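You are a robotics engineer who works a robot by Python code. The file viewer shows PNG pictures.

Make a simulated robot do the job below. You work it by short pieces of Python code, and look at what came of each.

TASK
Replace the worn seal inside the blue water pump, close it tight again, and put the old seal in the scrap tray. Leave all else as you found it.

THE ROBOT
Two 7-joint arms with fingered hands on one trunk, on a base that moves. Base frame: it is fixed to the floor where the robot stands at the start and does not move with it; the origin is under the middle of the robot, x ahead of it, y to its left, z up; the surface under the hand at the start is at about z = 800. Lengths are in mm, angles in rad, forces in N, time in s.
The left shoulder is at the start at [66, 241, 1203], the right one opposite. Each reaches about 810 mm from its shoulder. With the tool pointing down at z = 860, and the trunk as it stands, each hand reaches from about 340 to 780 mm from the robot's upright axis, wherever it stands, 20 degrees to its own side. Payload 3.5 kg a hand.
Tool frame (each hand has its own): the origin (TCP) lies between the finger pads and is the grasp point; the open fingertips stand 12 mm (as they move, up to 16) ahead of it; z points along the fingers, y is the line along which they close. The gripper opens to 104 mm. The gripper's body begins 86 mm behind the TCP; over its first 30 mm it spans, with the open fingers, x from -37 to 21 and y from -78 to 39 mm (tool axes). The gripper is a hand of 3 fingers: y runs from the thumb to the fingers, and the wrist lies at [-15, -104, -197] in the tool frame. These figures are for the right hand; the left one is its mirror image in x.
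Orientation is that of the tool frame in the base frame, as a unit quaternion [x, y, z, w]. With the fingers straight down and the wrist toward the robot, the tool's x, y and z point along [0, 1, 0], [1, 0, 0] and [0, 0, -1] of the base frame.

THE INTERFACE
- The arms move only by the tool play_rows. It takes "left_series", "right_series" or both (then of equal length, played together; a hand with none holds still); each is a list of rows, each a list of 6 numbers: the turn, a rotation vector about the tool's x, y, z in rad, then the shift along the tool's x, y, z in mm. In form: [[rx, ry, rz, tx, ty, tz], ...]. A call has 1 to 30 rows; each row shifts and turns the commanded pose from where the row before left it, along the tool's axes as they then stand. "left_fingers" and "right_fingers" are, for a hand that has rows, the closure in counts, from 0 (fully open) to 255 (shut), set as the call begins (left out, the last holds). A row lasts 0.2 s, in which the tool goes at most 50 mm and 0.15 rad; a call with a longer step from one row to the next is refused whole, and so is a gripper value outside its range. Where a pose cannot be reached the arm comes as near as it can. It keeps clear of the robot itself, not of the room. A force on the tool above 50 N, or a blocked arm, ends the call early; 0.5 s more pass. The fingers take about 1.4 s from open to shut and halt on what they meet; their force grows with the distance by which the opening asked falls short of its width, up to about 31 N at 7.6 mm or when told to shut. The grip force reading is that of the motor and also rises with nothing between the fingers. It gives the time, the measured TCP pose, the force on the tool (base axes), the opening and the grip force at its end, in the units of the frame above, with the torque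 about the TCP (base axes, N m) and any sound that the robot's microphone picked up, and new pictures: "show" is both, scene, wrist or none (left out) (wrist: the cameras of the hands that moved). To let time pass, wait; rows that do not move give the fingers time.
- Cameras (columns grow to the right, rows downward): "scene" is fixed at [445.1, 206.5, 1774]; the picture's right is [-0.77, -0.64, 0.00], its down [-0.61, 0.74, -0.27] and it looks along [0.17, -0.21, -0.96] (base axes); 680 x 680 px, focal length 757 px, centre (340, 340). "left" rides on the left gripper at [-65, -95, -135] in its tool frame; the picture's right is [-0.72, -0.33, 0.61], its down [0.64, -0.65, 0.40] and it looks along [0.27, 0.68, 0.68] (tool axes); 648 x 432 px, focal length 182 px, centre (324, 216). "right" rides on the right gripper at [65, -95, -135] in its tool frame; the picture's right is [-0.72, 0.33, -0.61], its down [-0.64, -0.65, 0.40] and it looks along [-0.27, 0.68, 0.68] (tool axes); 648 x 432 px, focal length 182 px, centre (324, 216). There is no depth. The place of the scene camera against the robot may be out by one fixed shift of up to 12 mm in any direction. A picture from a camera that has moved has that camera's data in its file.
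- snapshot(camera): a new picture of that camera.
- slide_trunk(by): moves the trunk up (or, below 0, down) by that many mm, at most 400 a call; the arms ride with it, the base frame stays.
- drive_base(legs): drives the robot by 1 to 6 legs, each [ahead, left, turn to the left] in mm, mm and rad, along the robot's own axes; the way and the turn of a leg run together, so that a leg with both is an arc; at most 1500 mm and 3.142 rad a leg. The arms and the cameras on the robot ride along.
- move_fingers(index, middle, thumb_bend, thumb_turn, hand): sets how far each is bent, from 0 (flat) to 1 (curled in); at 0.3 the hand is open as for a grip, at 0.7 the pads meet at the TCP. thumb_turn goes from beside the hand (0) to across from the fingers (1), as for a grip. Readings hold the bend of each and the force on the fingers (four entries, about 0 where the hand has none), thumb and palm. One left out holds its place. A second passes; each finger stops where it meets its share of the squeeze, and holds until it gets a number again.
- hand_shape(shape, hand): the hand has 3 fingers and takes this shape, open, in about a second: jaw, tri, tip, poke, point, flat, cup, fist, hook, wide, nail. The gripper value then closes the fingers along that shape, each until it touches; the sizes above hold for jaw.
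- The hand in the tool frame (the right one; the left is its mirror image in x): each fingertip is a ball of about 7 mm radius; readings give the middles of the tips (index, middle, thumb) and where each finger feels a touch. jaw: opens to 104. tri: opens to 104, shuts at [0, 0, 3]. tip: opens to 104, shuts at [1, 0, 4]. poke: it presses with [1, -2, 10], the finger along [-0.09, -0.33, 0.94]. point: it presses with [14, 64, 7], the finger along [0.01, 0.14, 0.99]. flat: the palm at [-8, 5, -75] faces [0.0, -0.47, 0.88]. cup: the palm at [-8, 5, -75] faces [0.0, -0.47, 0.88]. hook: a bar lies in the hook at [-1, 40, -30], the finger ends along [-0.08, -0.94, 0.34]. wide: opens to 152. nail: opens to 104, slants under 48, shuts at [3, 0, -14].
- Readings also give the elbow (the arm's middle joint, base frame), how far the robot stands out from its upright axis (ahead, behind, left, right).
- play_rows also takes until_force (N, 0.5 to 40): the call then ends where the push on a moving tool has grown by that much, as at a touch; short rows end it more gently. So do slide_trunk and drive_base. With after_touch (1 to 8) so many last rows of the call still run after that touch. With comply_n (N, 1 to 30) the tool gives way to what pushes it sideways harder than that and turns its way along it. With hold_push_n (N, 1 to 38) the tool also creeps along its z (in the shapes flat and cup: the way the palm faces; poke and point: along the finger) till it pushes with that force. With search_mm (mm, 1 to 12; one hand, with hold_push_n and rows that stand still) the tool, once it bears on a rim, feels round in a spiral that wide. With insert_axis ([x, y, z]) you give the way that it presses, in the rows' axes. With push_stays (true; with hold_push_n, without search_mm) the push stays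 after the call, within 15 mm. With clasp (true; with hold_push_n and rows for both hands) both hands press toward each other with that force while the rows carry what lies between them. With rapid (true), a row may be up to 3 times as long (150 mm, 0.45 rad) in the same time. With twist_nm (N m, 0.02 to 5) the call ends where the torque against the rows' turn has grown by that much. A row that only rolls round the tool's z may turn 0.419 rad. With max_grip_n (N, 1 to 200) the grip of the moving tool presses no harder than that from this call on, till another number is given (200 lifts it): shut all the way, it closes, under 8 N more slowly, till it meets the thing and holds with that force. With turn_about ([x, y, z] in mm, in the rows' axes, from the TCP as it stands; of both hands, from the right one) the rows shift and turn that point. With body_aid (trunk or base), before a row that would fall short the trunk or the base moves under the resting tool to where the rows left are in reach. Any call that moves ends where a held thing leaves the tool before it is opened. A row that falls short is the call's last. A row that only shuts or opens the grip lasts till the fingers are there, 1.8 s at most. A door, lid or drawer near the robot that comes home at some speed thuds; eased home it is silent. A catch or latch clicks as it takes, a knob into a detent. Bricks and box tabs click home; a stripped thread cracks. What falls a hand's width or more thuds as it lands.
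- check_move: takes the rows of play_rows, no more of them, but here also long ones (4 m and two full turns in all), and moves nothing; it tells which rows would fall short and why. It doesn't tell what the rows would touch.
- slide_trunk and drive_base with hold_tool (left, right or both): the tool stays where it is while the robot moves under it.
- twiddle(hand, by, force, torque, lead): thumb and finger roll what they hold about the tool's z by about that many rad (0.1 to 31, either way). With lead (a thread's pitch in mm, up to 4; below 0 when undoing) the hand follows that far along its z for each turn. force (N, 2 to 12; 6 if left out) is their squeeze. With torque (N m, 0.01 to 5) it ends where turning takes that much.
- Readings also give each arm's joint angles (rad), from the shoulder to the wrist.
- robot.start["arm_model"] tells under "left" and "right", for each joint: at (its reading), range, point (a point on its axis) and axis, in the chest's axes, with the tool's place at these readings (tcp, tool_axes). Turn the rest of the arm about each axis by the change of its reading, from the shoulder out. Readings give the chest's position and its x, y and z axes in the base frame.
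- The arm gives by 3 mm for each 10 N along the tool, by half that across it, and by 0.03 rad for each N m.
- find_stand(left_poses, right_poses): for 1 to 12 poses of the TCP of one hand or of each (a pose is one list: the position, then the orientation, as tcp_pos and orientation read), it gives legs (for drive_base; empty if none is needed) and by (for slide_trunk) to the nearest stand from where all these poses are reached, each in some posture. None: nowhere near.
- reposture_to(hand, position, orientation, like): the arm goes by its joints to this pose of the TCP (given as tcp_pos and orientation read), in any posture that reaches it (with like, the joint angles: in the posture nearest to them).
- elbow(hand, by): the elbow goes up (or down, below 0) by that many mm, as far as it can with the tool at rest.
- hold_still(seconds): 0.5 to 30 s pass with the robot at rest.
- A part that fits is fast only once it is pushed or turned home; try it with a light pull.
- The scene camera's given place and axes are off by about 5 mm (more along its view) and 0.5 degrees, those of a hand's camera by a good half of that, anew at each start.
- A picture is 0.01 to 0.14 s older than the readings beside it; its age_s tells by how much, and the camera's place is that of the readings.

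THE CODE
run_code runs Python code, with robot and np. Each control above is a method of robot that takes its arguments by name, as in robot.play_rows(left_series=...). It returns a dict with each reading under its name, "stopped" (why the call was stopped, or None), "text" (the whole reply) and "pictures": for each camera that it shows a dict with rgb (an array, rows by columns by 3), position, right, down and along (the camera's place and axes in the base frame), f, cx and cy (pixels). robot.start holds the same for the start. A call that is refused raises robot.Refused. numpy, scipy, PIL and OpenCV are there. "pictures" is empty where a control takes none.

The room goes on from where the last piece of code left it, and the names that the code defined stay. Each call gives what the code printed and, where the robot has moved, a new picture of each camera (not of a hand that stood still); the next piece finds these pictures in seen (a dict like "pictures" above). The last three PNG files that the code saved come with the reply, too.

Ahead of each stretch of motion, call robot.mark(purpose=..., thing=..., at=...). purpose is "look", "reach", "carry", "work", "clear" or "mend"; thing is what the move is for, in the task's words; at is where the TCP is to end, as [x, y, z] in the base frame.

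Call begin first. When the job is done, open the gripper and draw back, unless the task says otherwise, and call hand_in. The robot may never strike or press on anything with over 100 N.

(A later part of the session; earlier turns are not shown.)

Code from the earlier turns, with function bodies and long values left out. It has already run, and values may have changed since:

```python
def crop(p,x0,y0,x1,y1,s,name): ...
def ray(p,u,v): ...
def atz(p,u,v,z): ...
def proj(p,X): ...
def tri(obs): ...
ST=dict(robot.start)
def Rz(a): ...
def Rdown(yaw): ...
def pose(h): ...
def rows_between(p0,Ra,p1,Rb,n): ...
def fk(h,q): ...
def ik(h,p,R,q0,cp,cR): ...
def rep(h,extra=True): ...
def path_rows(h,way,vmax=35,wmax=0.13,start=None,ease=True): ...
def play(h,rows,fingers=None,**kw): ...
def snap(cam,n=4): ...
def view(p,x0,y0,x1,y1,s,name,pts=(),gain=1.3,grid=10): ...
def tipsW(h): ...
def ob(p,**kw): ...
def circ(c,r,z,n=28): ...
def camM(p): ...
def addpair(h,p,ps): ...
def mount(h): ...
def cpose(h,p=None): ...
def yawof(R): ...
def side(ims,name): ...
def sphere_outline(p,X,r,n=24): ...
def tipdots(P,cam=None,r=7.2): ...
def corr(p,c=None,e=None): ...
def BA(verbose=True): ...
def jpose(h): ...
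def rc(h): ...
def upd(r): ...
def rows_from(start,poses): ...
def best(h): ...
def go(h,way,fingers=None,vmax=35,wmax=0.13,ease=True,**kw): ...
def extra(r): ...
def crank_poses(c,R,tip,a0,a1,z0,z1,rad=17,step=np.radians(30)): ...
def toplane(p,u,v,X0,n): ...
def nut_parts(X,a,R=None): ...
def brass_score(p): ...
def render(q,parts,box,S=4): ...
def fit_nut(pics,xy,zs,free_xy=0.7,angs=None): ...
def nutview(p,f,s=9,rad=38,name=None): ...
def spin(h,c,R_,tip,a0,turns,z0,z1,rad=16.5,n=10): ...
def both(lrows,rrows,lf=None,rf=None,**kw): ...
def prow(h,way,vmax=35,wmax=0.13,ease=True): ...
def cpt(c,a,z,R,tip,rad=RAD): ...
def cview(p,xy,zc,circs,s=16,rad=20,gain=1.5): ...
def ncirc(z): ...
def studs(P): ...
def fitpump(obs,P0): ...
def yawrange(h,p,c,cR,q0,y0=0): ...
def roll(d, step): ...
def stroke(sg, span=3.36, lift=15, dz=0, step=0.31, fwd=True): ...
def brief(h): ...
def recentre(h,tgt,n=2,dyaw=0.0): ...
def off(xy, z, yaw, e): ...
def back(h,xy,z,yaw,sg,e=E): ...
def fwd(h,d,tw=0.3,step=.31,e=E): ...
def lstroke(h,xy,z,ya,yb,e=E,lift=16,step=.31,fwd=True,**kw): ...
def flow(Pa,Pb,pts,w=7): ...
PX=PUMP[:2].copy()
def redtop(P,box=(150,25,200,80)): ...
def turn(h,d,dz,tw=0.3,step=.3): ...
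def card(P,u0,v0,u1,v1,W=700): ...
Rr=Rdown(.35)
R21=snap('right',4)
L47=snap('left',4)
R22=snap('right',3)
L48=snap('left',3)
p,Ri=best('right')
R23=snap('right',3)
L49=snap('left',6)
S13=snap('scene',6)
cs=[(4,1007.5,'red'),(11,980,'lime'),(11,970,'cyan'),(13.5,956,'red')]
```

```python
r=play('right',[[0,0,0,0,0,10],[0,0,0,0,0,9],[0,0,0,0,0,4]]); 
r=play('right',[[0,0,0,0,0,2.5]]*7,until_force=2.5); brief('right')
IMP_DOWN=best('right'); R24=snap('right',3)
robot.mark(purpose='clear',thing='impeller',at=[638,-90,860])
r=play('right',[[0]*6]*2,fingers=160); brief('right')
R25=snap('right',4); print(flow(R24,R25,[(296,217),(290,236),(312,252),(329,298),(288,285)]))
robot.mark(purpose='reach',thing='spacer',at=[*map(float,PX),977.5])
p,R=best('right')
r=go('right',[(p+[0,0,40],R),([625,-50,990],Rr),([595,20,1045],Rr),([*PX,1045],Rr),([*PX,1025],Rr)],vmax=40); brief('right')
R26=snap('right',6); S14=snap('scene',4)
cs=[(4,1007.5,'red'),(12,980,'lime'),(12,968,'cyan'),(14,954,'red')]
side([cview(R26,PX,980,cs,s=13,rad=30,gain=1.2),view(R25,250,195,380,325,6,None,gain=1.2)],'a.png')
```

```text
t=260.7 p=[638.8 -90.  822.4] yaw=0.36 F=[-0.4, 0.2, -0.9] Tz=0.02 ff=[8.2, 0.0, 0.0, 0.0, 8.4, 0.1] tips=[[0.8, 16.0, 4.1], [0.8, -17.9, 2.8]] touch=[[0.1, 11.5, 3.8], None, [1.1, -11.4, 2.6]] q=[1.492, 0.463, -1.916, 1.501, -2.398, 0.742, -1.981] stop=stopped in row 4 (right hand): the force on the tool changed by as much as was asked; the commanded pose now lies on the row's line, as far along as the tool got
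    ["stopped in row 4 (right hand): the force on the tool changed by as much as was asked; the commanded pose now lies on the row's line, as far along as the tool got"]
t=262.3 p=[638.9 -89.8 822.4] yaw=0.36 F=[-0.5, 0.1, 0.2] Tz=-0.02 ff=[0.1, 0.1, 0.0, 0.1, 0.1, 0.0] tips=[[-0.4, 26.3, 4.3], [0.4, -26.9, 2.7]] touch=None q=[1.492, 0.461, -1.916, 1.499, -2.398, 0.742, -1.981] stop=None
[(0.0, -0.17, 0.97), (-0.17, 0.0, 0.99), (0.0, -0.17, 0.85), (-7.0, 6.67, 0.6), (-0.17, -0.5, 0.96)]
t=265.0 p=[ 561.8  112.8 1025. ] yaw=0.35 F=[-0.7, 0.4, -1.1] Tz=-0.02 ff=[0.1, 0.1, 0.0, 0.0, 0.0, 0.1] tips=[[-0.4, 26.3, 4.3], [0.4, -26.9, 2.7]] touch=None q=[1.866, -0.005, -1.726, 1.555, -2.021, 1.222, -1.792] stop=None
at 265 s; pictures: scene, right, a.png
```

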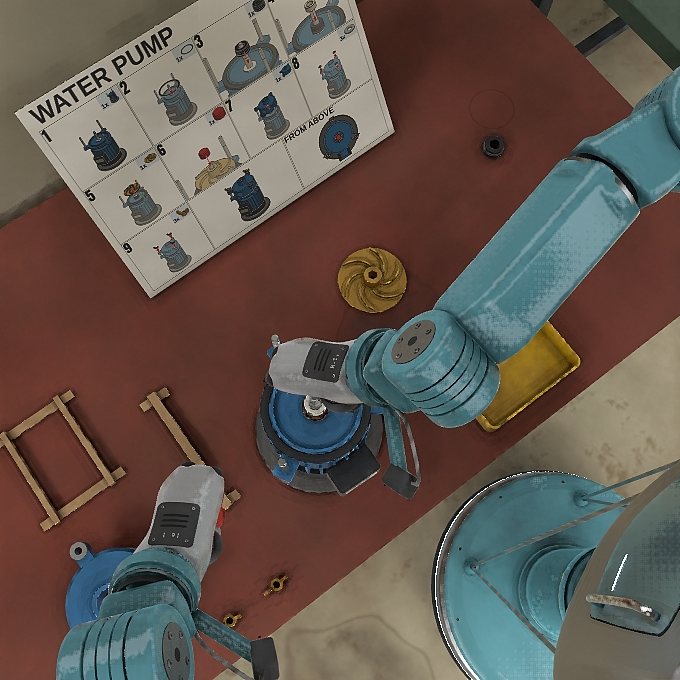

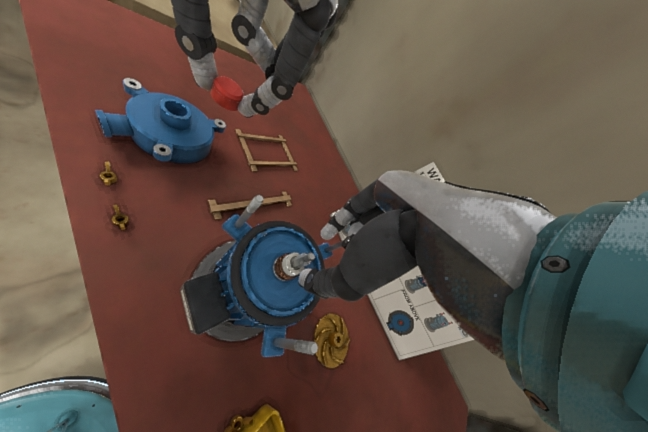

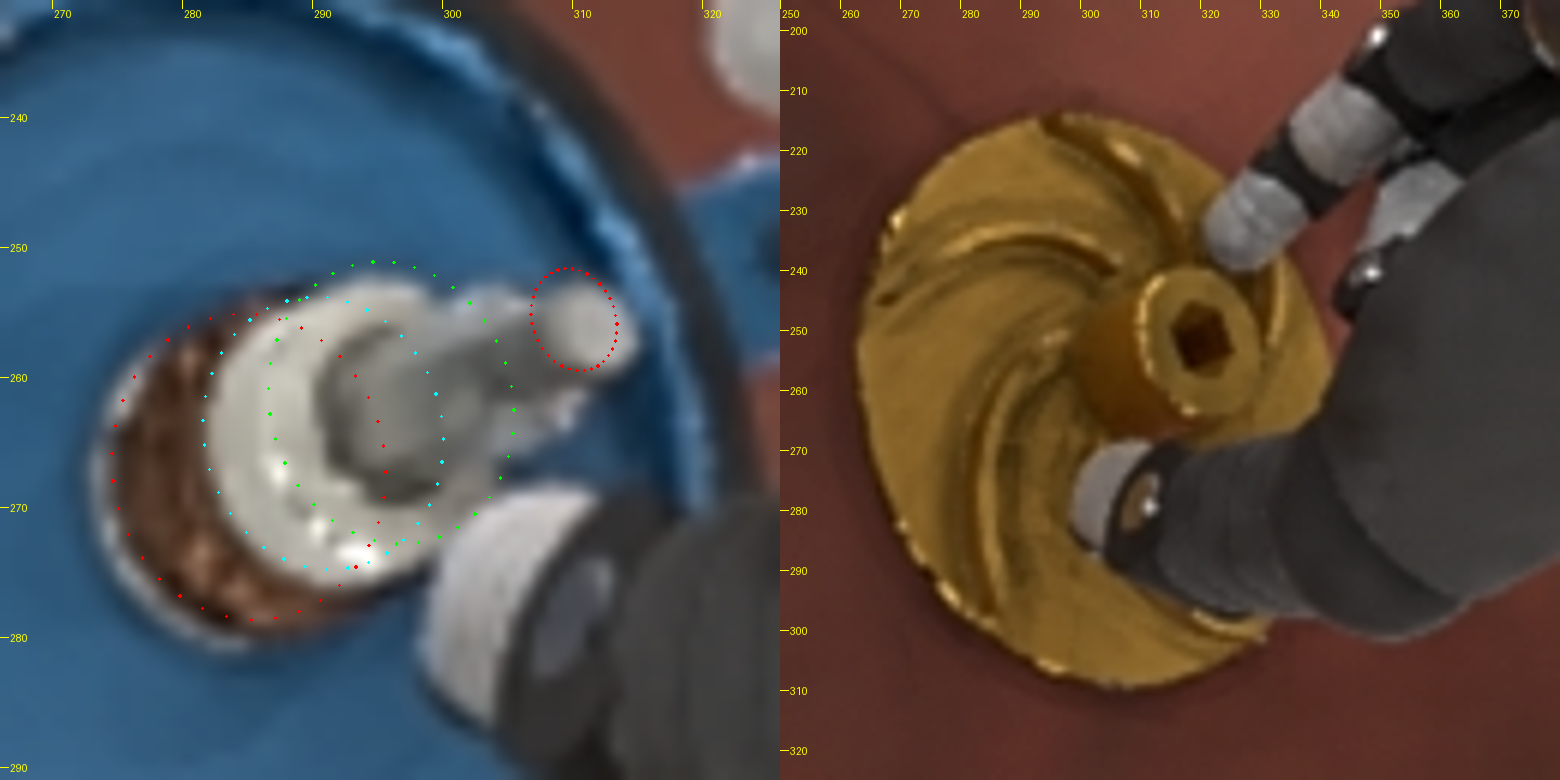

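```python
r=go('right',[([*PX,979],Rr)],vmax=16); brief('right')
p,R=best('right'); d=np.array([*PX,978.3])-p; print(d)
r=play('right',[[0,0,0,*map(float,R.T@d)]]+[[0]*6]*2,fingers=255,max_grip_n=7); brief('right')
R27=snap('right',4); SP_SEAT=best('right'); L50=snap('left',4)
assert np.linalg.norm(ST['right_ft_force'])<5
robot.mark(purpose='carry',thing='spacer',at=[560,-150,812])
r=play('right',[[0,0,0,0,0,-2]]*2+[[0,0,0,0,0,-5]]*7,until_force=6); brief('right')
R28=snap('right',4); L51=snap('left',4)
side([view(P,290,220,350,280,9,None,gain=1.2) for P in(R27,R28)]+[view(L51,340,130,400,190,9,None)],'a.png')
```

```text
t=266.2 p=[563.  113.8 979.5] yaw=0.35 F=[1.0, -0.7, 2.2] Tz=-0.01 ff=[0.1, 1.9, 0.0, 0.1, 0.0, 0.0] tips=[[-0.4, 26.3, 4.3], [0.4, -26.9, 2.7]] touch=[None, [-3.6, 1.1, -27.0], None] q=[1.813, -0.009, -1.778, 1.564, -2.101, 1.18, -1.747] stop=None
[-0.9 -0.5 -1.2]
t=267.3 p=[561.8 112.8 979.1] yaw=0.35 F=[2.5, -1.6, 1.7] Tz=0.01 ff=[2.2, 2.7, 0.1, 0.0, 2.1, 0.0] tips=[[0.2, 16.9, 4.8], [-0.3, -18.2, 4.2]] touch=[[-0.4, 11.8, 5.1], [-2.1, 2.0, -28.7], [0.3, -12.1, 4.0]] q=[1.812, -0.005, -1.778, 1.573, -2.105, 1.18, -1.742] stop=None
t=269.6 p=[ 561.   113.1 1017.7] yaw=0.35 F=[-0.5, -0.6, 0.3] Tz=0.01 ff=[2.8, 0.1, 0.0, 0.1, 2.8, 0.0] tips=[[-0.1, 14.6, 4.3], [-0.4, -20.6, 2.6]] touch=[[0.4, 10.6, 4.5], None, [-0.6, -12.3, 3.3]] q=[1.878, 0.003, -1.724, 1.576, -2.026, 1.222, -1.785] stop=None
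at 270 s; pictures: scene, right, a.png
```

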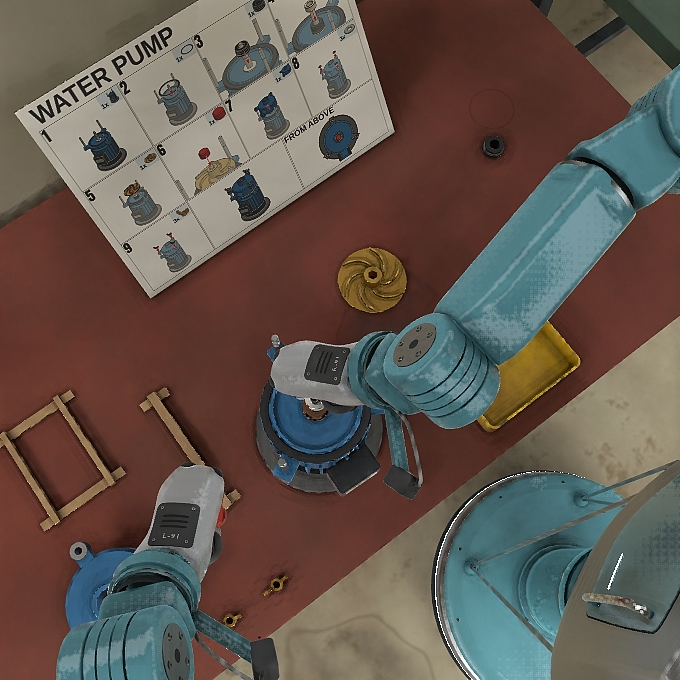

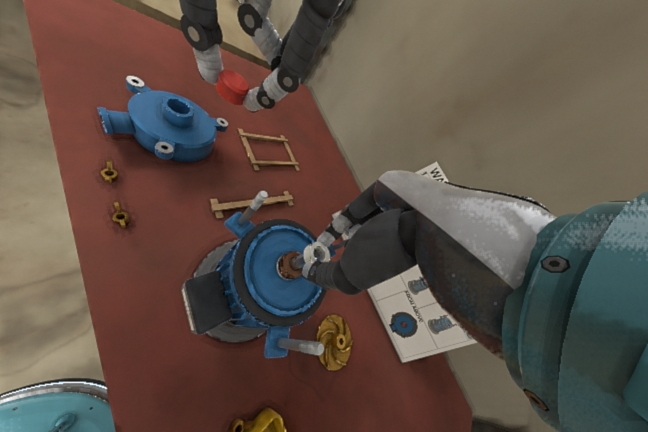

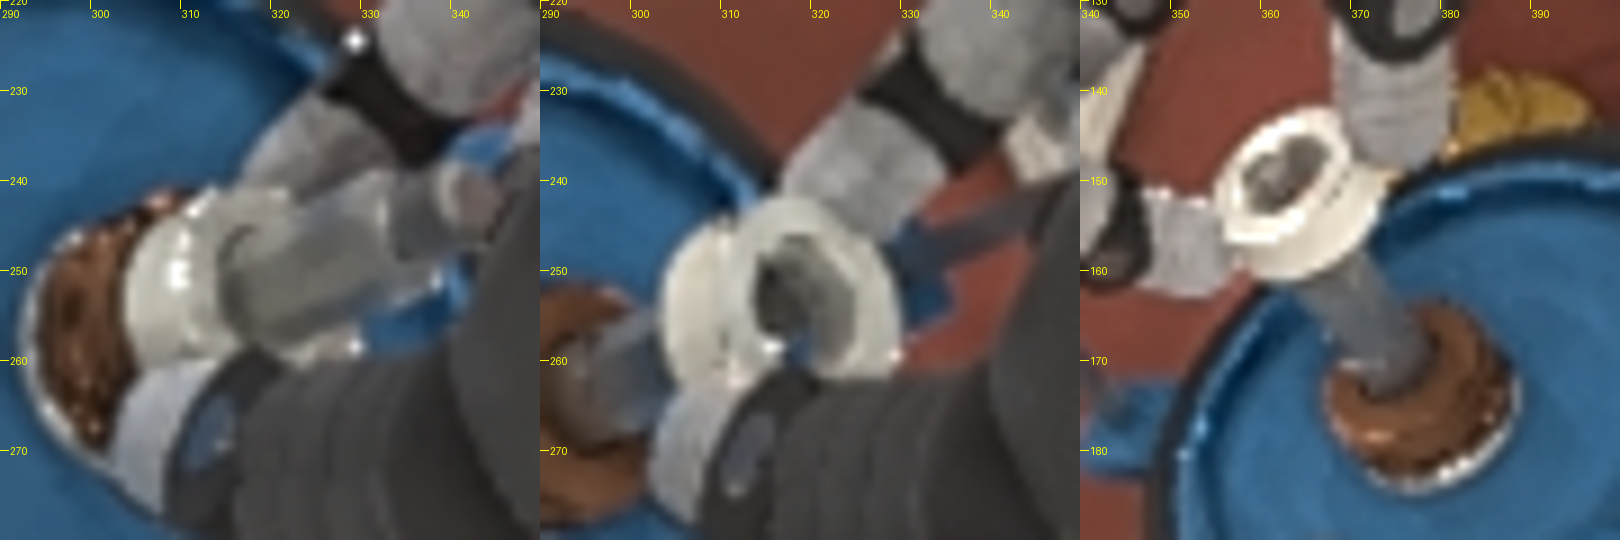

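```python
p,R=best('right')
r=go('right',[(p+[0,0,16],R),(p+[2,-12,32],R),([575,0,1045],Rr),([572,-130,950],Rr),([570,-175,860],Rr),([570,-175,821],Rr)],vmax=34); brief('right')
R29=snap('right',3)
assert ST['right_finger forces'][0]>1
r=play('right',[[0,0,0,0,0,2.5]]*6,until_force=1.8); brief('right')
SP_DOWN=best('right'); R30=snap('right',3); L52=snap('left',6); S15=snap('scene',6)
cs=[(4,1007.5,'red'),(14,968,'lime'),(14,954,'cyan')]
side([cview(L52,PX,972,cs,s=13,rad=24,gain=1.3),view(R30,290,220,350,280,10,None,gain=1.2)],'a.png')
SEAL=atz(corr(S15),494.8,144.3,816); print(SEAL)
side([cview(S15,SEAL[:2],810,[(14,816,'lime'),(14,802.5,'cyan')],s=16,rad=20,gain=1.6),cview(S15,PX,965,cs,s=16,rad=20,gain=1.5)],'b.png')
```

```text
t=272.9 p=[ 571.7 -175.8  820.5] yaw=0.35 F=[0.2, -0.1, -1.3] Tz=0.01 ff=[2.7, 0.0, 0.0, 0.0, 2.8, 0.0] tips=[[-0.1, 14.6, 4.3], [-0.1, -19.3, 3.2]] touch=[[-0.3, 9.3, 4.1], None, [0.2, -12.4, 3.5]] q=[1.491, 0.82, -1.943, 1.887, -2.585, 0.773, -1.913] stop=None
t=274.4 p=[ 572.6 -175.4  812.3] yaw=0.35 F=[-0.4, -0.3, 0.8] Tz=0.0 ff=[3.9, 0.1, 0.1, 0.1, 3.3, 0.0] tips=[[-0.1, 14.6, 4.3], [-1.1, -18.5, 2.7]] touch=[[0.4, 10.8, 5.8], None, [0.1, -12.6, 2.5]] q=[1.47, 0.812, -1.939, 1.866, -2.604, 0.764, -1.906] stop=stopped in row 5 (right hand): the force on the tool changed by as much as was asked; the commanded pose now lies on the row's line, as far along as the tool got
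    ["stopped in row 5 (right hand): the force on the tool changed by as much as was asked; the commanded pose now lies on the row's line, as far along as the tool got"]
[ 630.7 -354.9  816. ]
at 274 s; pictures: scene, right, a.png, b.png
```

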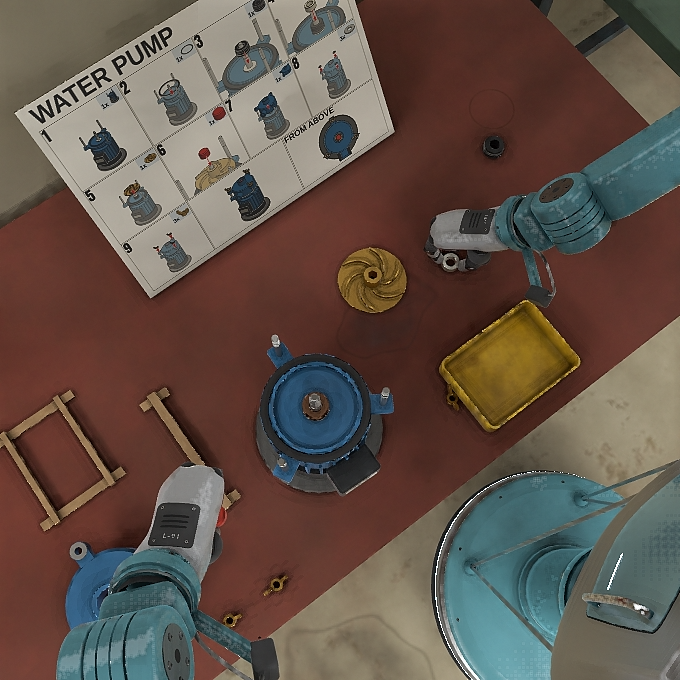

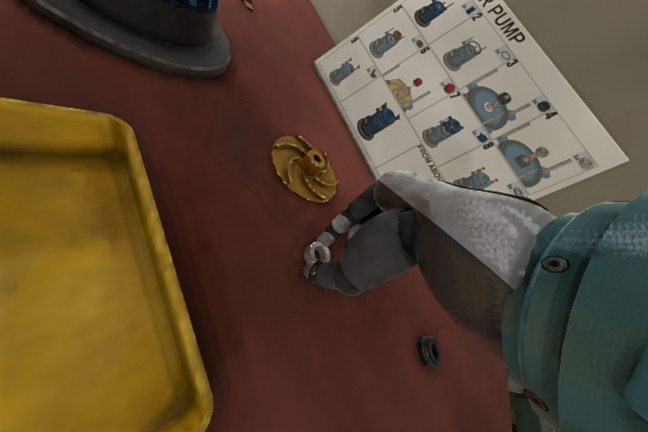

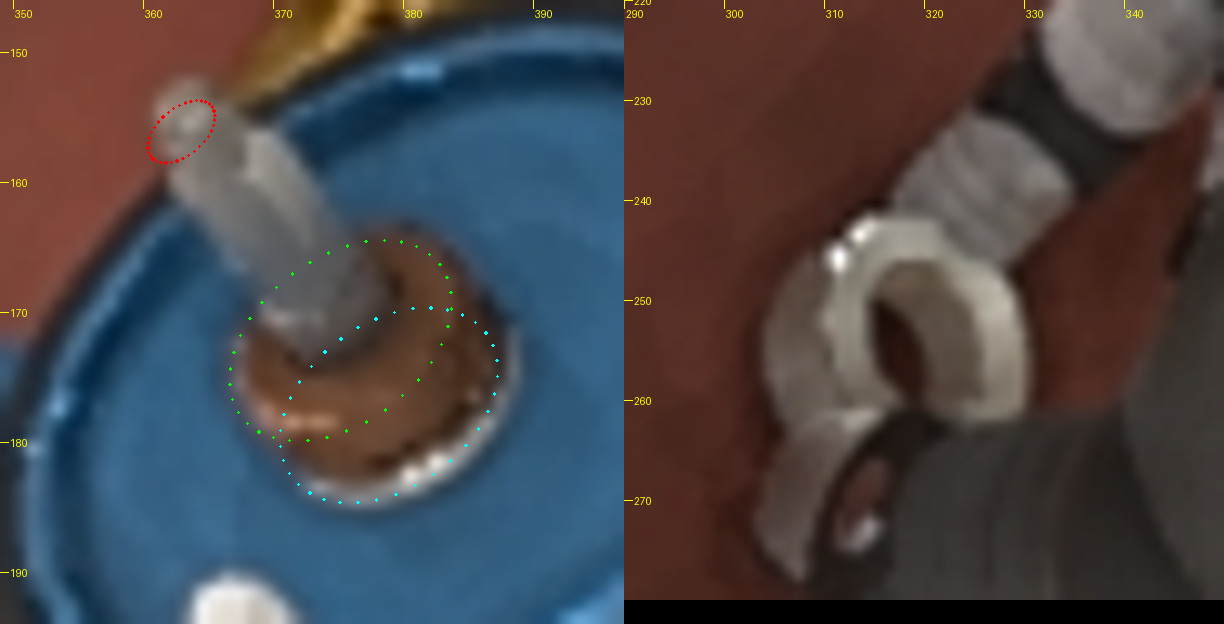

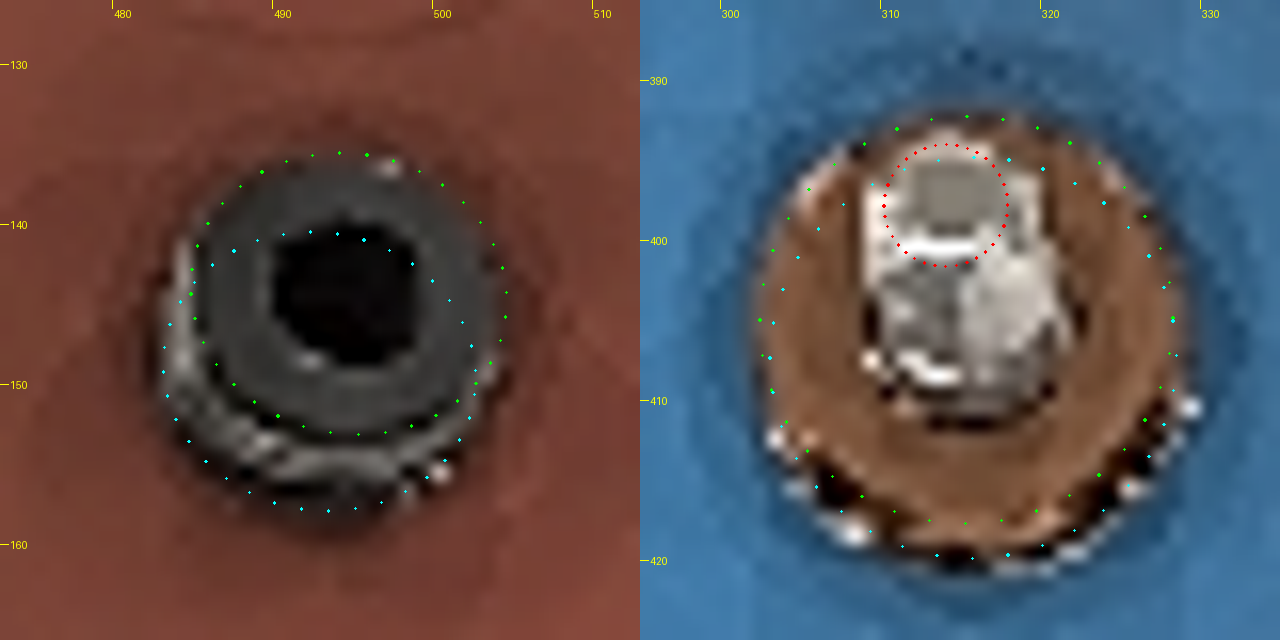

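```python
robot.mark(purpose='clear',thing='spacer',at=[572,-175,850])
r=play('right',[[0]*6]*2,fingers=160); brief('right')
R31=snap('right',6)
robot.mark(purpose='reach',thing='old seal',at=[*map(float,PX),965.5])
p,R=best('right')
tg=np.array([*PX,0])+Rr@[1.5,0,0]
r=go('right',[(p+[0,0,40],R),([572,-110,980],Rr),([570,10,1045],Rr),([tg[0],tg[1],1040],Rr)],fingers=110,vmax=40); brief('right')
r=upd(robot.hand_shape(shape='jaw',hand='right'))
r=go('right',[([tg[0],tg[1],1025],Rr),([tg[0],tg[1],965.5],Rr)],fingers=140,vmax=14); rep('right'); rc('right')
R32=snap('right',6)
side([view(R31,408,328,450,370,16,None,gain=2.2),cview(R32,PX,962,cs,s=12,rad=28,gain=1.4)],'a.png')
```

```text
t=276.1 p=[ 572.6 -175.4  812.2] yaw=0.35 F=[0.1, 0.0, 0.0] Tz=0.02 ff=[0.0, 0.0, 0.1, 0.0, 0.0, 0.0] tips=[[-0.1, 26.0, 3.7], [-0.5, -26.6, 3.1]] touch=None q=[1.47, 0.812, -1.939, 1.866, -2.604, 0.764, -1.906] stop=None
t=278.8 p=[ 562.2  115.1 1040. ] yaw=0.34 F=[-0.4, -0.5, -0.4] Tz=-0.01 ff=[0.0, 0.0, 0.0, 0.0, 0.0, 0.1] tips=[[-0.1, 36.4, 4.2], [0.4, -36.9, 2.7]] touch=None q=[1.902, -0.007, -1.667, 1.548, -1.984, 1.276, -1.827] stop=None
t=281.8 right p=[562.0, 115.4, 965.5] yaw=0.354 zax=[0.002, 0.003, -1.0] F=[-0.7, -0.6, 0.3] T=[-0.01, 0.01, -0.03] gap=47.0 gf=0.0 stop=None
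   tips=[[7.3, 31.6, 4.1], [-11.7, 31.1, 4.5], [0.5, -30.5, 3.6]] ff=[0.0, 0.0, 0.0, 0.0, 0.1, 0.1] q=[1.778, -0.016, -1.78, 1.562, -2.145, 1.187, -1.733]
  best [561.8 115.4 965. ] 0.353 [0.003, 0.002, -1.0] fk [561.9 115.5 964.7] touch None meanF None
at 282 s; pictures: scene, right, a.png
```

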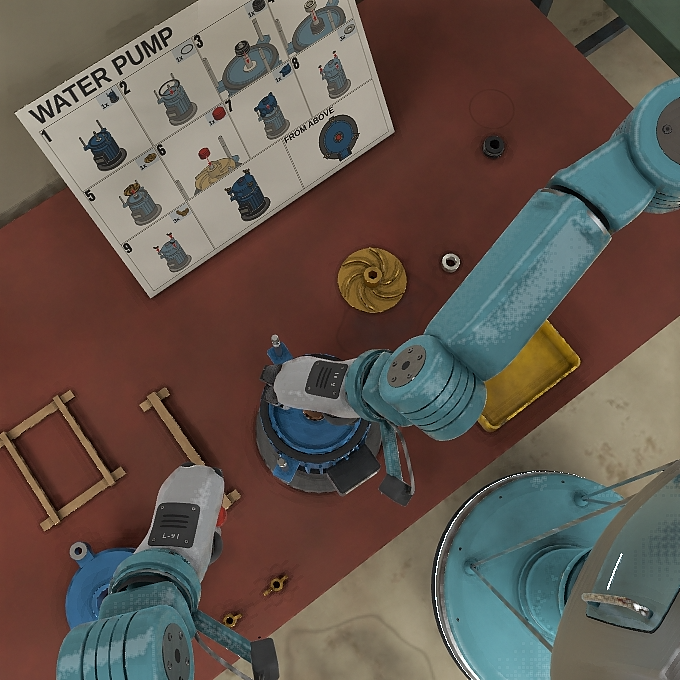

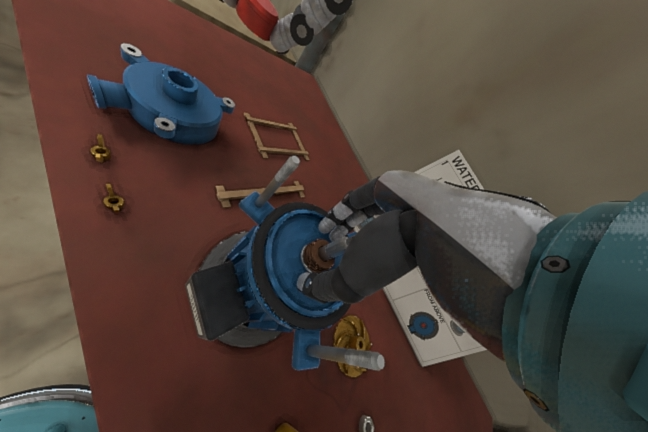

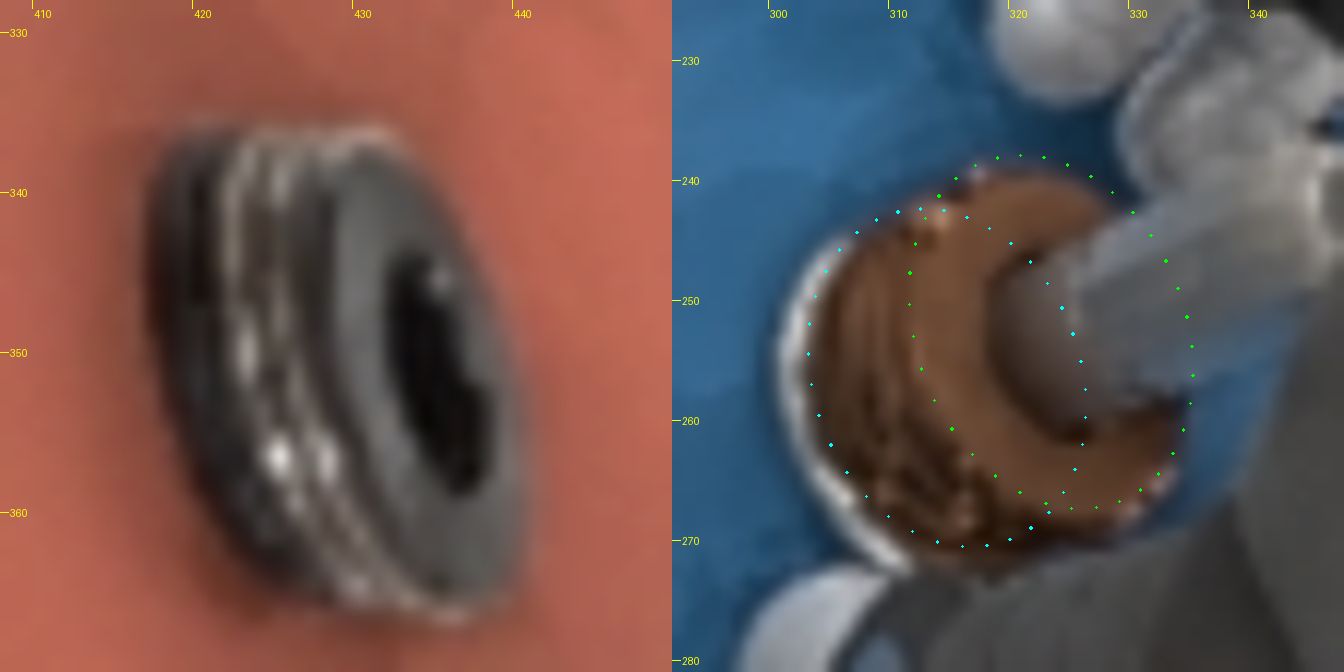

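```python
r=play('right',[[0]*6]*5,fingers=255,max_grip_n=16); rep('right'); rc('right')
R33=snap('right',4); SEAL_SEAT=best('right'); L53=snap('left',4)
assert np.linalg.norm(ST['right_ft_force'])<6
robot.mark(purpose='work',thing='old seal',at=[*map(float,PX),985])
r=play('right',[[0,0,0,0,0,-1.5]]*4+[[0,0,0,0,0,-3]]*2+[[0]*6]*2,until_force=13); rep('right'); rc('right'); extra(r)
R34=snap('right',4); L54=snap('left',4)
side([view(P,290,220,350,280,9,None,gain=1.3) for P in(R33,R34)]+[view(L54,345,140,405,200,9,None)],'a.png')
```

```text
t=283.7 right p=[562.0, 115.5, 965.8] yaw=0.354 zax=[0.002, 0.003, -1.0] F=[0.1, 0.1, -0.4] T=[-0.05, 0.02, 0.01] gap=18.9 gf=11.4 stop=None
   tips=[[6.2, 14.8, 4.0], [-11.0, 15.8, 3.6], [-0.4, -18.3, 2.7]] ff=[6.2, 4.3, 0.1, 0.0, 10.6, 0.1] q=[1.778, -0.016, -1.78, 1.564, -2.145, 1.187, -1.733]
  best [561.5 115.6 965.1] 0.354 [0.003, 0.002, -1.0] fk [561.2 115.7 964.6] touch [[2.8, 10.6, 4.4], [-8.2, 11.8, 4.1], [0.4, -13.8, 2.7]] meanF [0.18, 0.26, 0.11]
t=285.5 right p=[561.5, 114.3, 977.6] yaw=0.354 zax=[0.002, 0.003, -1.0] F=[-0.2, -0.3, -0.1] T=[-0.04, -0.02, -0.01] gap=18.1 gf=15.6 stop=None
   tips=[[7.0, 14.8, 3.9], [-11.0, 15.8, 3.6], [-0.4, -18.3, 2.7]] ff=[8.1, 5.8, 0.1, 0.0, 15.1, 0.0] q=[1.799, -0.01, -1.763, 1.567, -2.121, 1.197, -1.747]
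  best [562.  114.9 977.3] 0.353 [0.003, 0.002, -1.0] fk [562.6 115.1 976.9] touch [[4.0, 10.6, 4.0], [-7.4, 13.0, 4.8], [-0.7, -14.8, 2.5]] meanF [0.11, 0.42, -0.09]
["right joints allow a turn about the tool's z of: [1.047, -0.698]"]
at 286 s; pictures: scene, right, a.png
```

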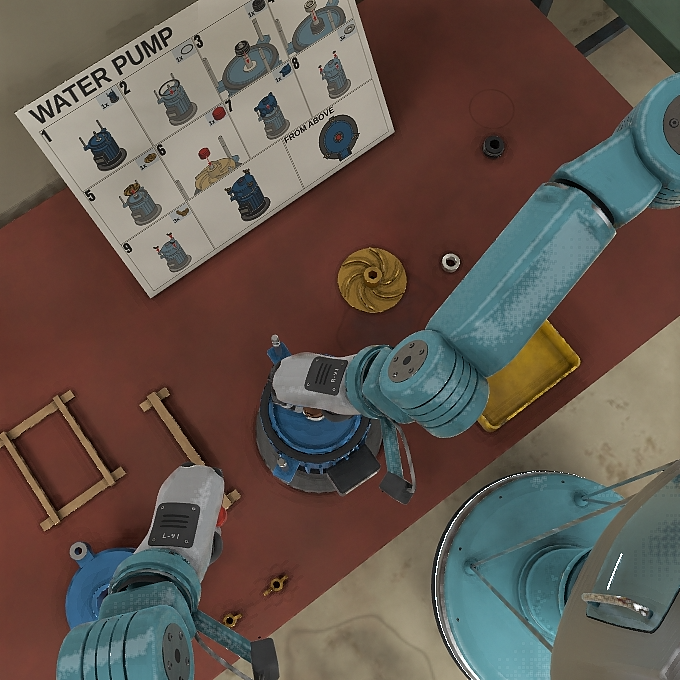

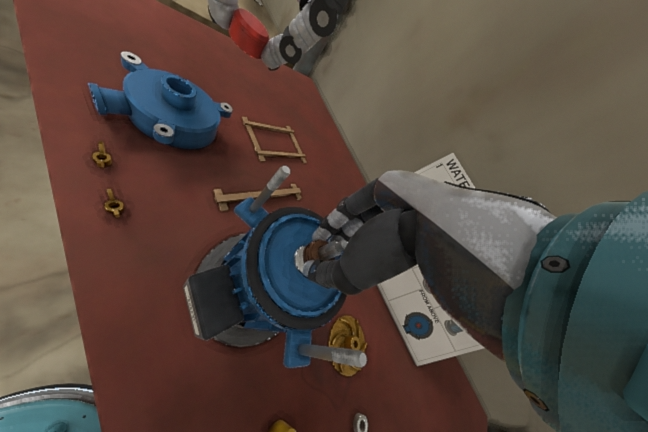

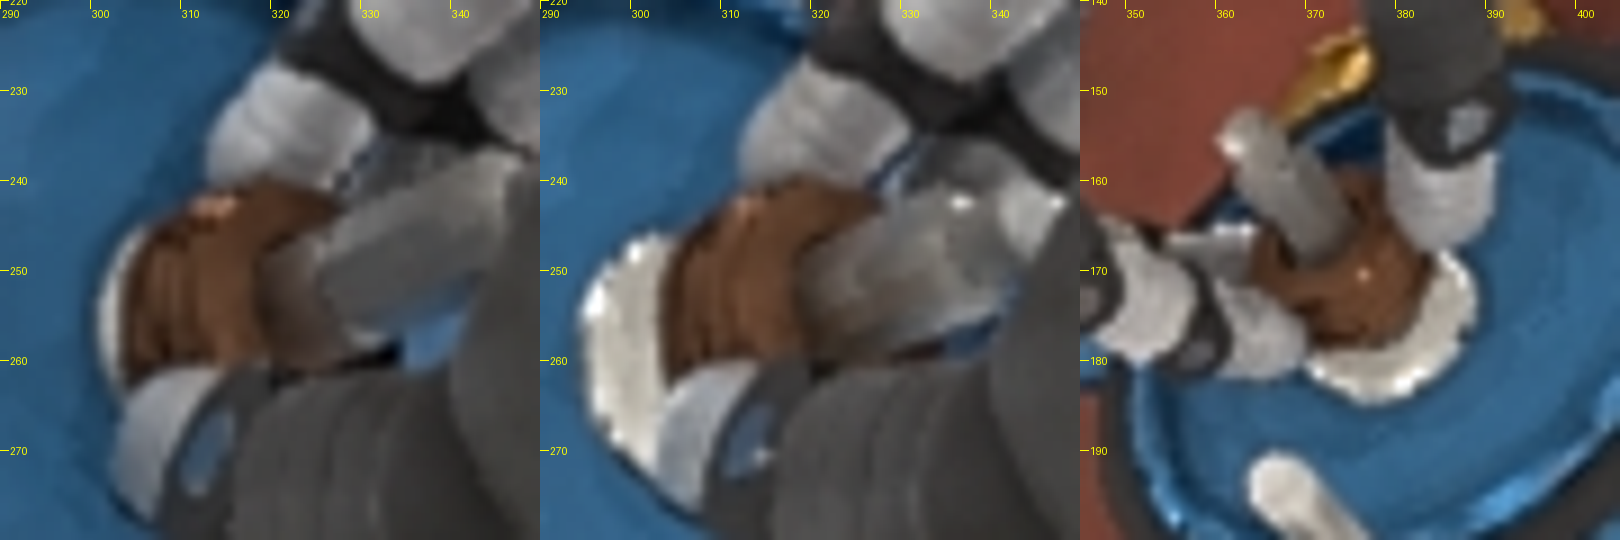

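```python
robot.mark(purpose='carry',thing='old seal',at=[421,-120,817])
p,R=best('right'); Rt=Rdown(.1)
rows1=[[0,0,0,0,0,-6],[0,0,0,0,0,-9],[0,0,0,0,0,-11],[0,0,0,0,0,-12],[0,0,0,0,0,-14]]
rows2=path_rows('right',[(p+[0,-6,66],R),([535,-20,1045],Rdown(.3)),([450,-105,950],Rt),([421,-120,880],Rt),([421,-120,832],Rt)],vmax=36,start=(p+[0,0,52],R))
print(len(rows1+rows2),robot.check_move(right_series=rows1+rows2+[[0,0,0,0,0,16]])['text'])
r=play('right',rows1+rows2,max_grip_n=10); brief('right')
assert ST['stopped'] is None
R35=snap('right',3)
r=play('right',[[0,0,0,0,0,4]]*2+[[0,0,0,0,0,2.5]]*6,until_force=2); brief('right')
view(snap('right',3),240,170,400,330,5,'a.png')
```

```text
19 every row is in reach
right fingertips at the last pose, as now bent (base frame): [[435.0, -111.0, 812.0], [438.0, -129.0, 812.0], [402.0, -122.0, 813.0]]
t=289.9 p=[ 420.  -120.2  831.2] yaw=0.10 F=[0.0, 0.1, -0.1] Tz=-0.02 ff=[6.7, 4.8, 0.1, 0.1, 10.2, 0.0] tips=[[5.7, 14.6, 4.1], [-0.4, -18.3, 2.7]] touch=[[4.0, 10.3, 3.7], [-7.5, 11.8, 4.0], [-0.3, -14.2, 2.4]] q=[1.503, 0.616, -2.155, 2.389, -2.841, 1.463, -1.176] stop=None
t=291.8 p=[ 421.  -119.   816.8] yaw=0.10 F=[-0.2, -0.2, 1.2] Tz=-0.03 ff=[6.6, 5.3, 0.0, 0.0, 10.1, 0.1] tips=[[6.3, 14.1, 4.0], [1.5, -20.2, 3.1]] touch=[[4.5, 11.3, 4.2], [-8.0, 12.1, 4.5], [0.8, -14.3, 3.2]] q=[1.58, 0.525, -2.302, 2.339, -2.859, 1.4, -1.037] stop=stopped in row 7 (right hand): the force on the tool changed by as much as was asked; the commanded pose now lies on the row's line, as far along as the tool got
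    ["stopped in row 7 (right hand): the force on the tool changed by as much as was asked; the commanded pose now lies on the row's line, as far along as the tool got"]
at 292 s; pictures: scene, right, a.png
```

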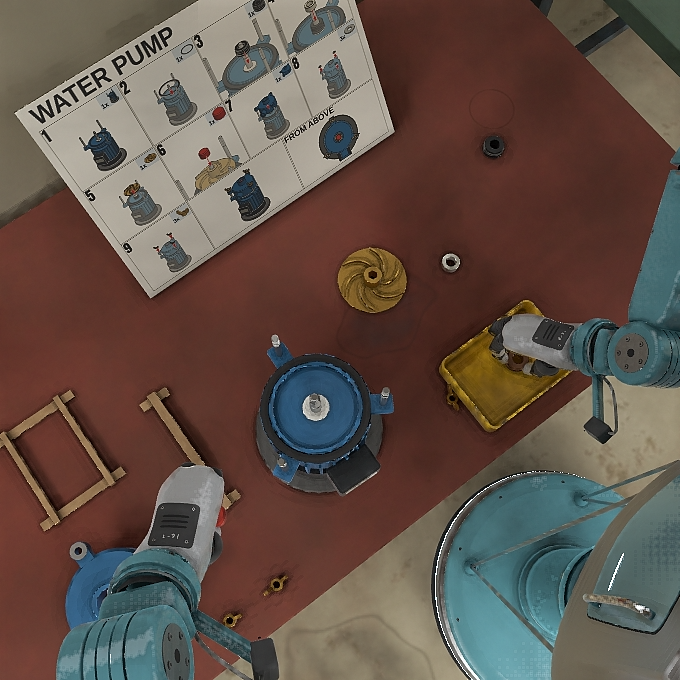

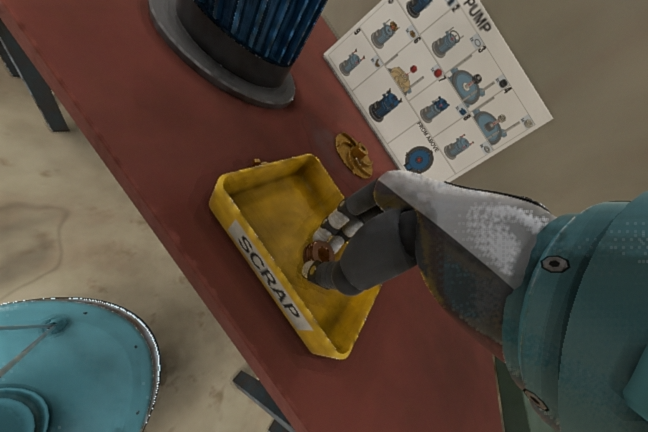

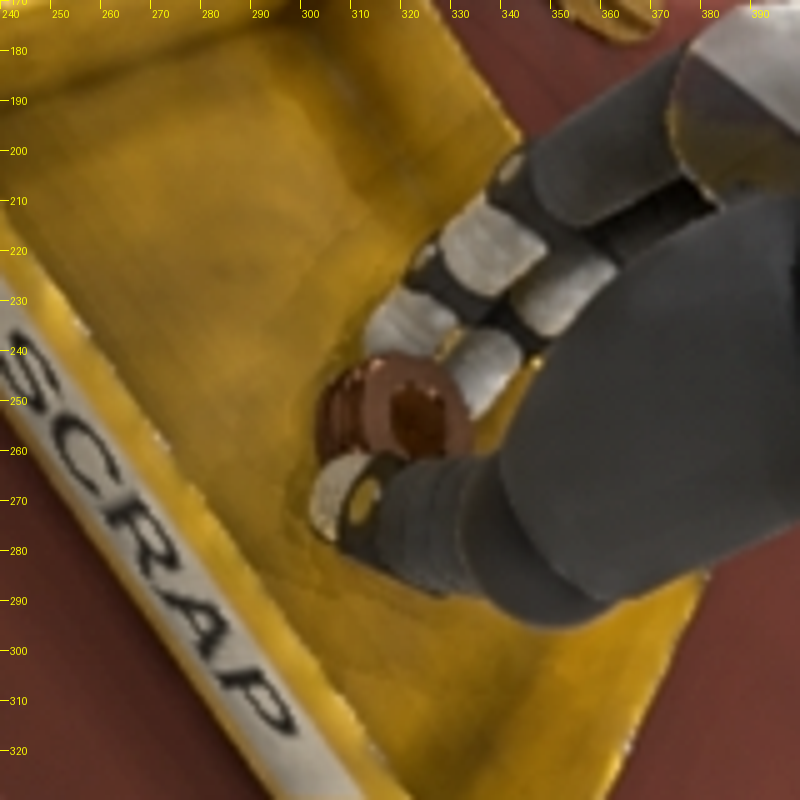

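```python
robot.mark(purpose='clear',thing='old seal',at=[421,-120,860])
r=play('right',[[0]*6]*2,fingers=160); brief('right')
Rn=Rdown(0.0); tg=SEAL[:2]+(Rn@[1.8,1.3,0])[:2]
robot.mark(purpose='reach',thing='new seal',at=[*map(float,tg),814])
p,R=best('right')
rows=prow('right',[(p+[0,0,45],R),([470,-180,895],R),([600,-325,875],Rn),([*tg,845],Rn)],vmax=40)
print(robot.check_move(right_series=rows+[[0,0,0,0,0,30]])['text'])
r=play('right',rows); brief('right')
R36=snap('right',6)
cview(R36,SEAL[:2],810,[(13.5,816.3,'lime'),(6.8,816.3,'lime'),(14,802.3,'cyan')],s=18,rad=24,gain=1.8).save('a.png')
```

```text
t=293.6 p=[ 422.3 -120.5  816.9] yaw=0.10 F=[-0.3, 0.9, 1.4] Tz=0.02 ff=[0.0, 0.5, 0.0, 0.0, 0.0, 0.0] tips=[[5.8, 25.8, 3.8], [0.1, -28.2, 2.6]] touch=[None, [-12.6, 52.5, -18.3], None] q=[1.58, 0.529, -2.302, 2.337, -2.861, 1.396, -1.038] stop=None
every row is in reach
right fingertips at the last pose, as now bent (base frame): [[656.0, -347.0, 811.0], [656.0, -364.0, 811.0], [602.0, -353.0, 811.0]]
t=296.2 p=[ 628.7 -353.2  844.6] yaw=-0.00 F=[-0.2, -0.5, 0.0] Tz=0.0 ff=[0.1, 0.0, 0.0, 0.1, 0.0, 0.1] tips=[[5.8, 25.8, 3.8], [0.1, -28.2, 2.6]] touch=None q=[1.738, 1.014, -2.164, 1.644, -2.3, 0.581, -1.993] stop=None
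at 296 s; pictures: scene, right, a.png
```

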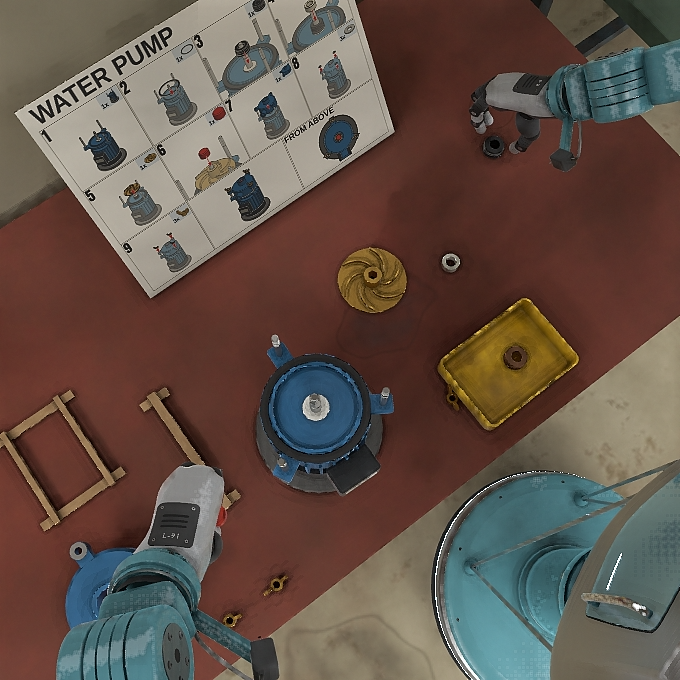

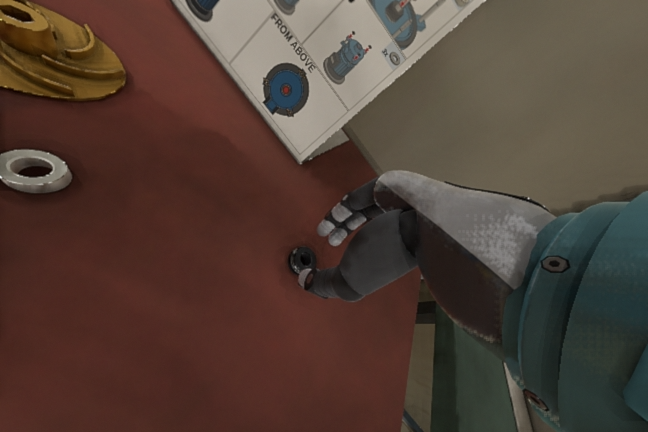

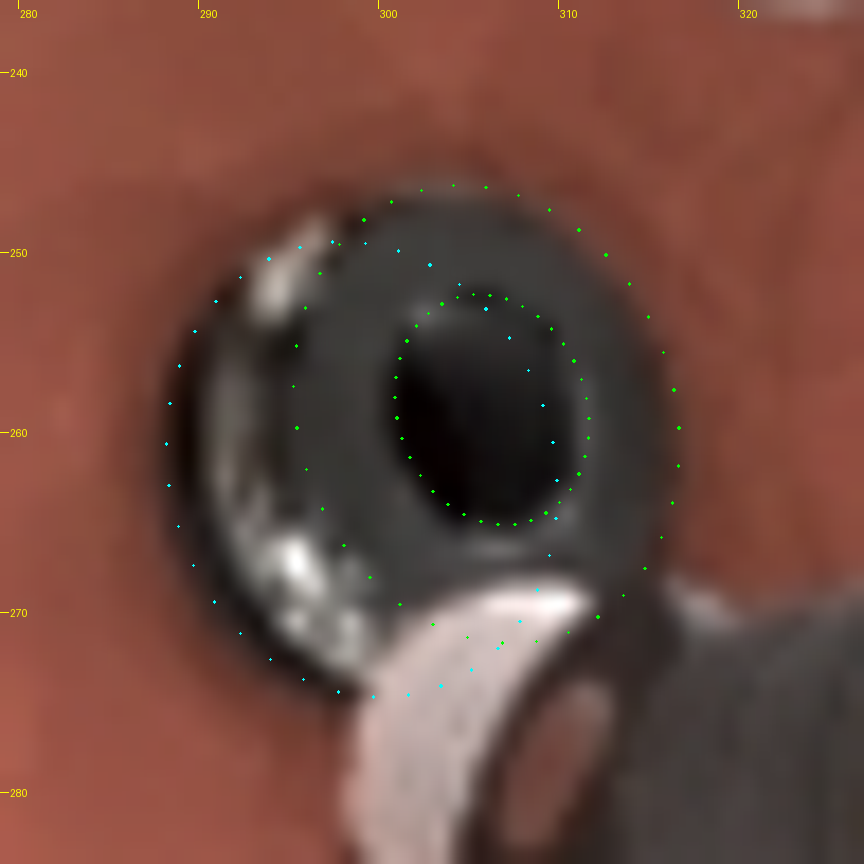

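```python
r=go('right',[([*tg,813.8],Rn)],vmax=12); brief('right')
r=play('right',[[0]*6]*4,fingers=255,max_grip_n=12); rep('right'); rc('right')
R37=snap('right',4)
assert np.linalg.norm(ST['right_ft_force'])<5 and ST['right_finger forces'][4]>2
ps,Rs=SEAL_SEAT
robot.mark(purpose='carry',thing='new seal',at=[*map(float,ps)])
p,R=best('right')
r=go('right',[(p+[0,0,40],R),([605,-200,980],Rdown(.15)),([575,10,1050],Rdown(.3)),([ps[0],ps[1],1045],Rr),([ps[0],ps[1],1026],Rr)],vmax=40); rep('right'); rc('right')
R38=snap('right',6); L55=snap('left',6)
side([view(P,290,220,350,280,9,None,gain=1.6) for P in(R34,R38)]+[view(L55,335,120,395,180,9,None)],'a.png')
```

```text
t=297.4 p=[ 632.8 -352.3  813.9] yaw=-0.00 F=[0.3, 0.0, 0.1] Tz=-0.02 ff=[0.1, 0.1, 0.0, 0.1, 0.0, 0.0] tips=[[5.8, 25.8, 3.8], [0.1, -28.2, 2.6]] touch=None q=[1.641, 0.963, -2.14, 1.56, -2.374, 0.532, -1.932] stop=None
t=299.1 right p=[631.0, -351.9, 813.7] yaw=-0.003 zax=[-0.001, 0.004, -1.0] F=[0.0, 0.3, 0.0] T=[0.02, 0.03, 0.01] gap=21.7 gf=8.5 stop=None
   tips=[[5.3, 16.3, 2.8], [-11.1, 17.0, 4.1], [0.8, -18.5, 2.6]] ff=[3.1, 4.2, 0.0, 0.0, 7.1, 0.1] q=[1.646, 0.967, -2.145, 1.559, -2.354, 0.524, -1.944]
  best [ 631.5 -352.4  814. ] -0.003 [-0.002, 0.005, -1.0] fk [ 632.1 -352.9  814.7] touch [[2.4, 12.1, 2.9], [-10.0, 13.1, 4.2], [-1.4, -12.9, 2.8]] meanF [-0.13, -0.09, 0.24]
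t=302.9 right p=[561.8, 114.3, 1024.5] yaw=0.348 zax=[0.006, -0.002, -1.0] F=[1.0, -0.2, 0.1] T=[0.03, -0.02, 0.0] gap=19.8 gf=8.9 stop=None
   tips=[[5.3, 16.3, 2.8], [-11.9, 17.0, 4.1], [0.8, -18.5, 2.6]] ff=[3.2, 4.4, 0.0, 0.0, 7.0, 0.1] q=[1.983, -0.026, -1.82, 1.567, -1.943, 1.138, -1.74]
  best [ 562.3  114.7 1024.8] 0.348 [0.007, -0.001, -1.0] fk [ 563.   114.2 1025.3] touch [[3.5, 12.4, 4.5], [-9.3, 11.9, 3.5], [-1.9, -12.9, 2.9]] meanF None
at 303 s; pictures: scene, right, a.png
```

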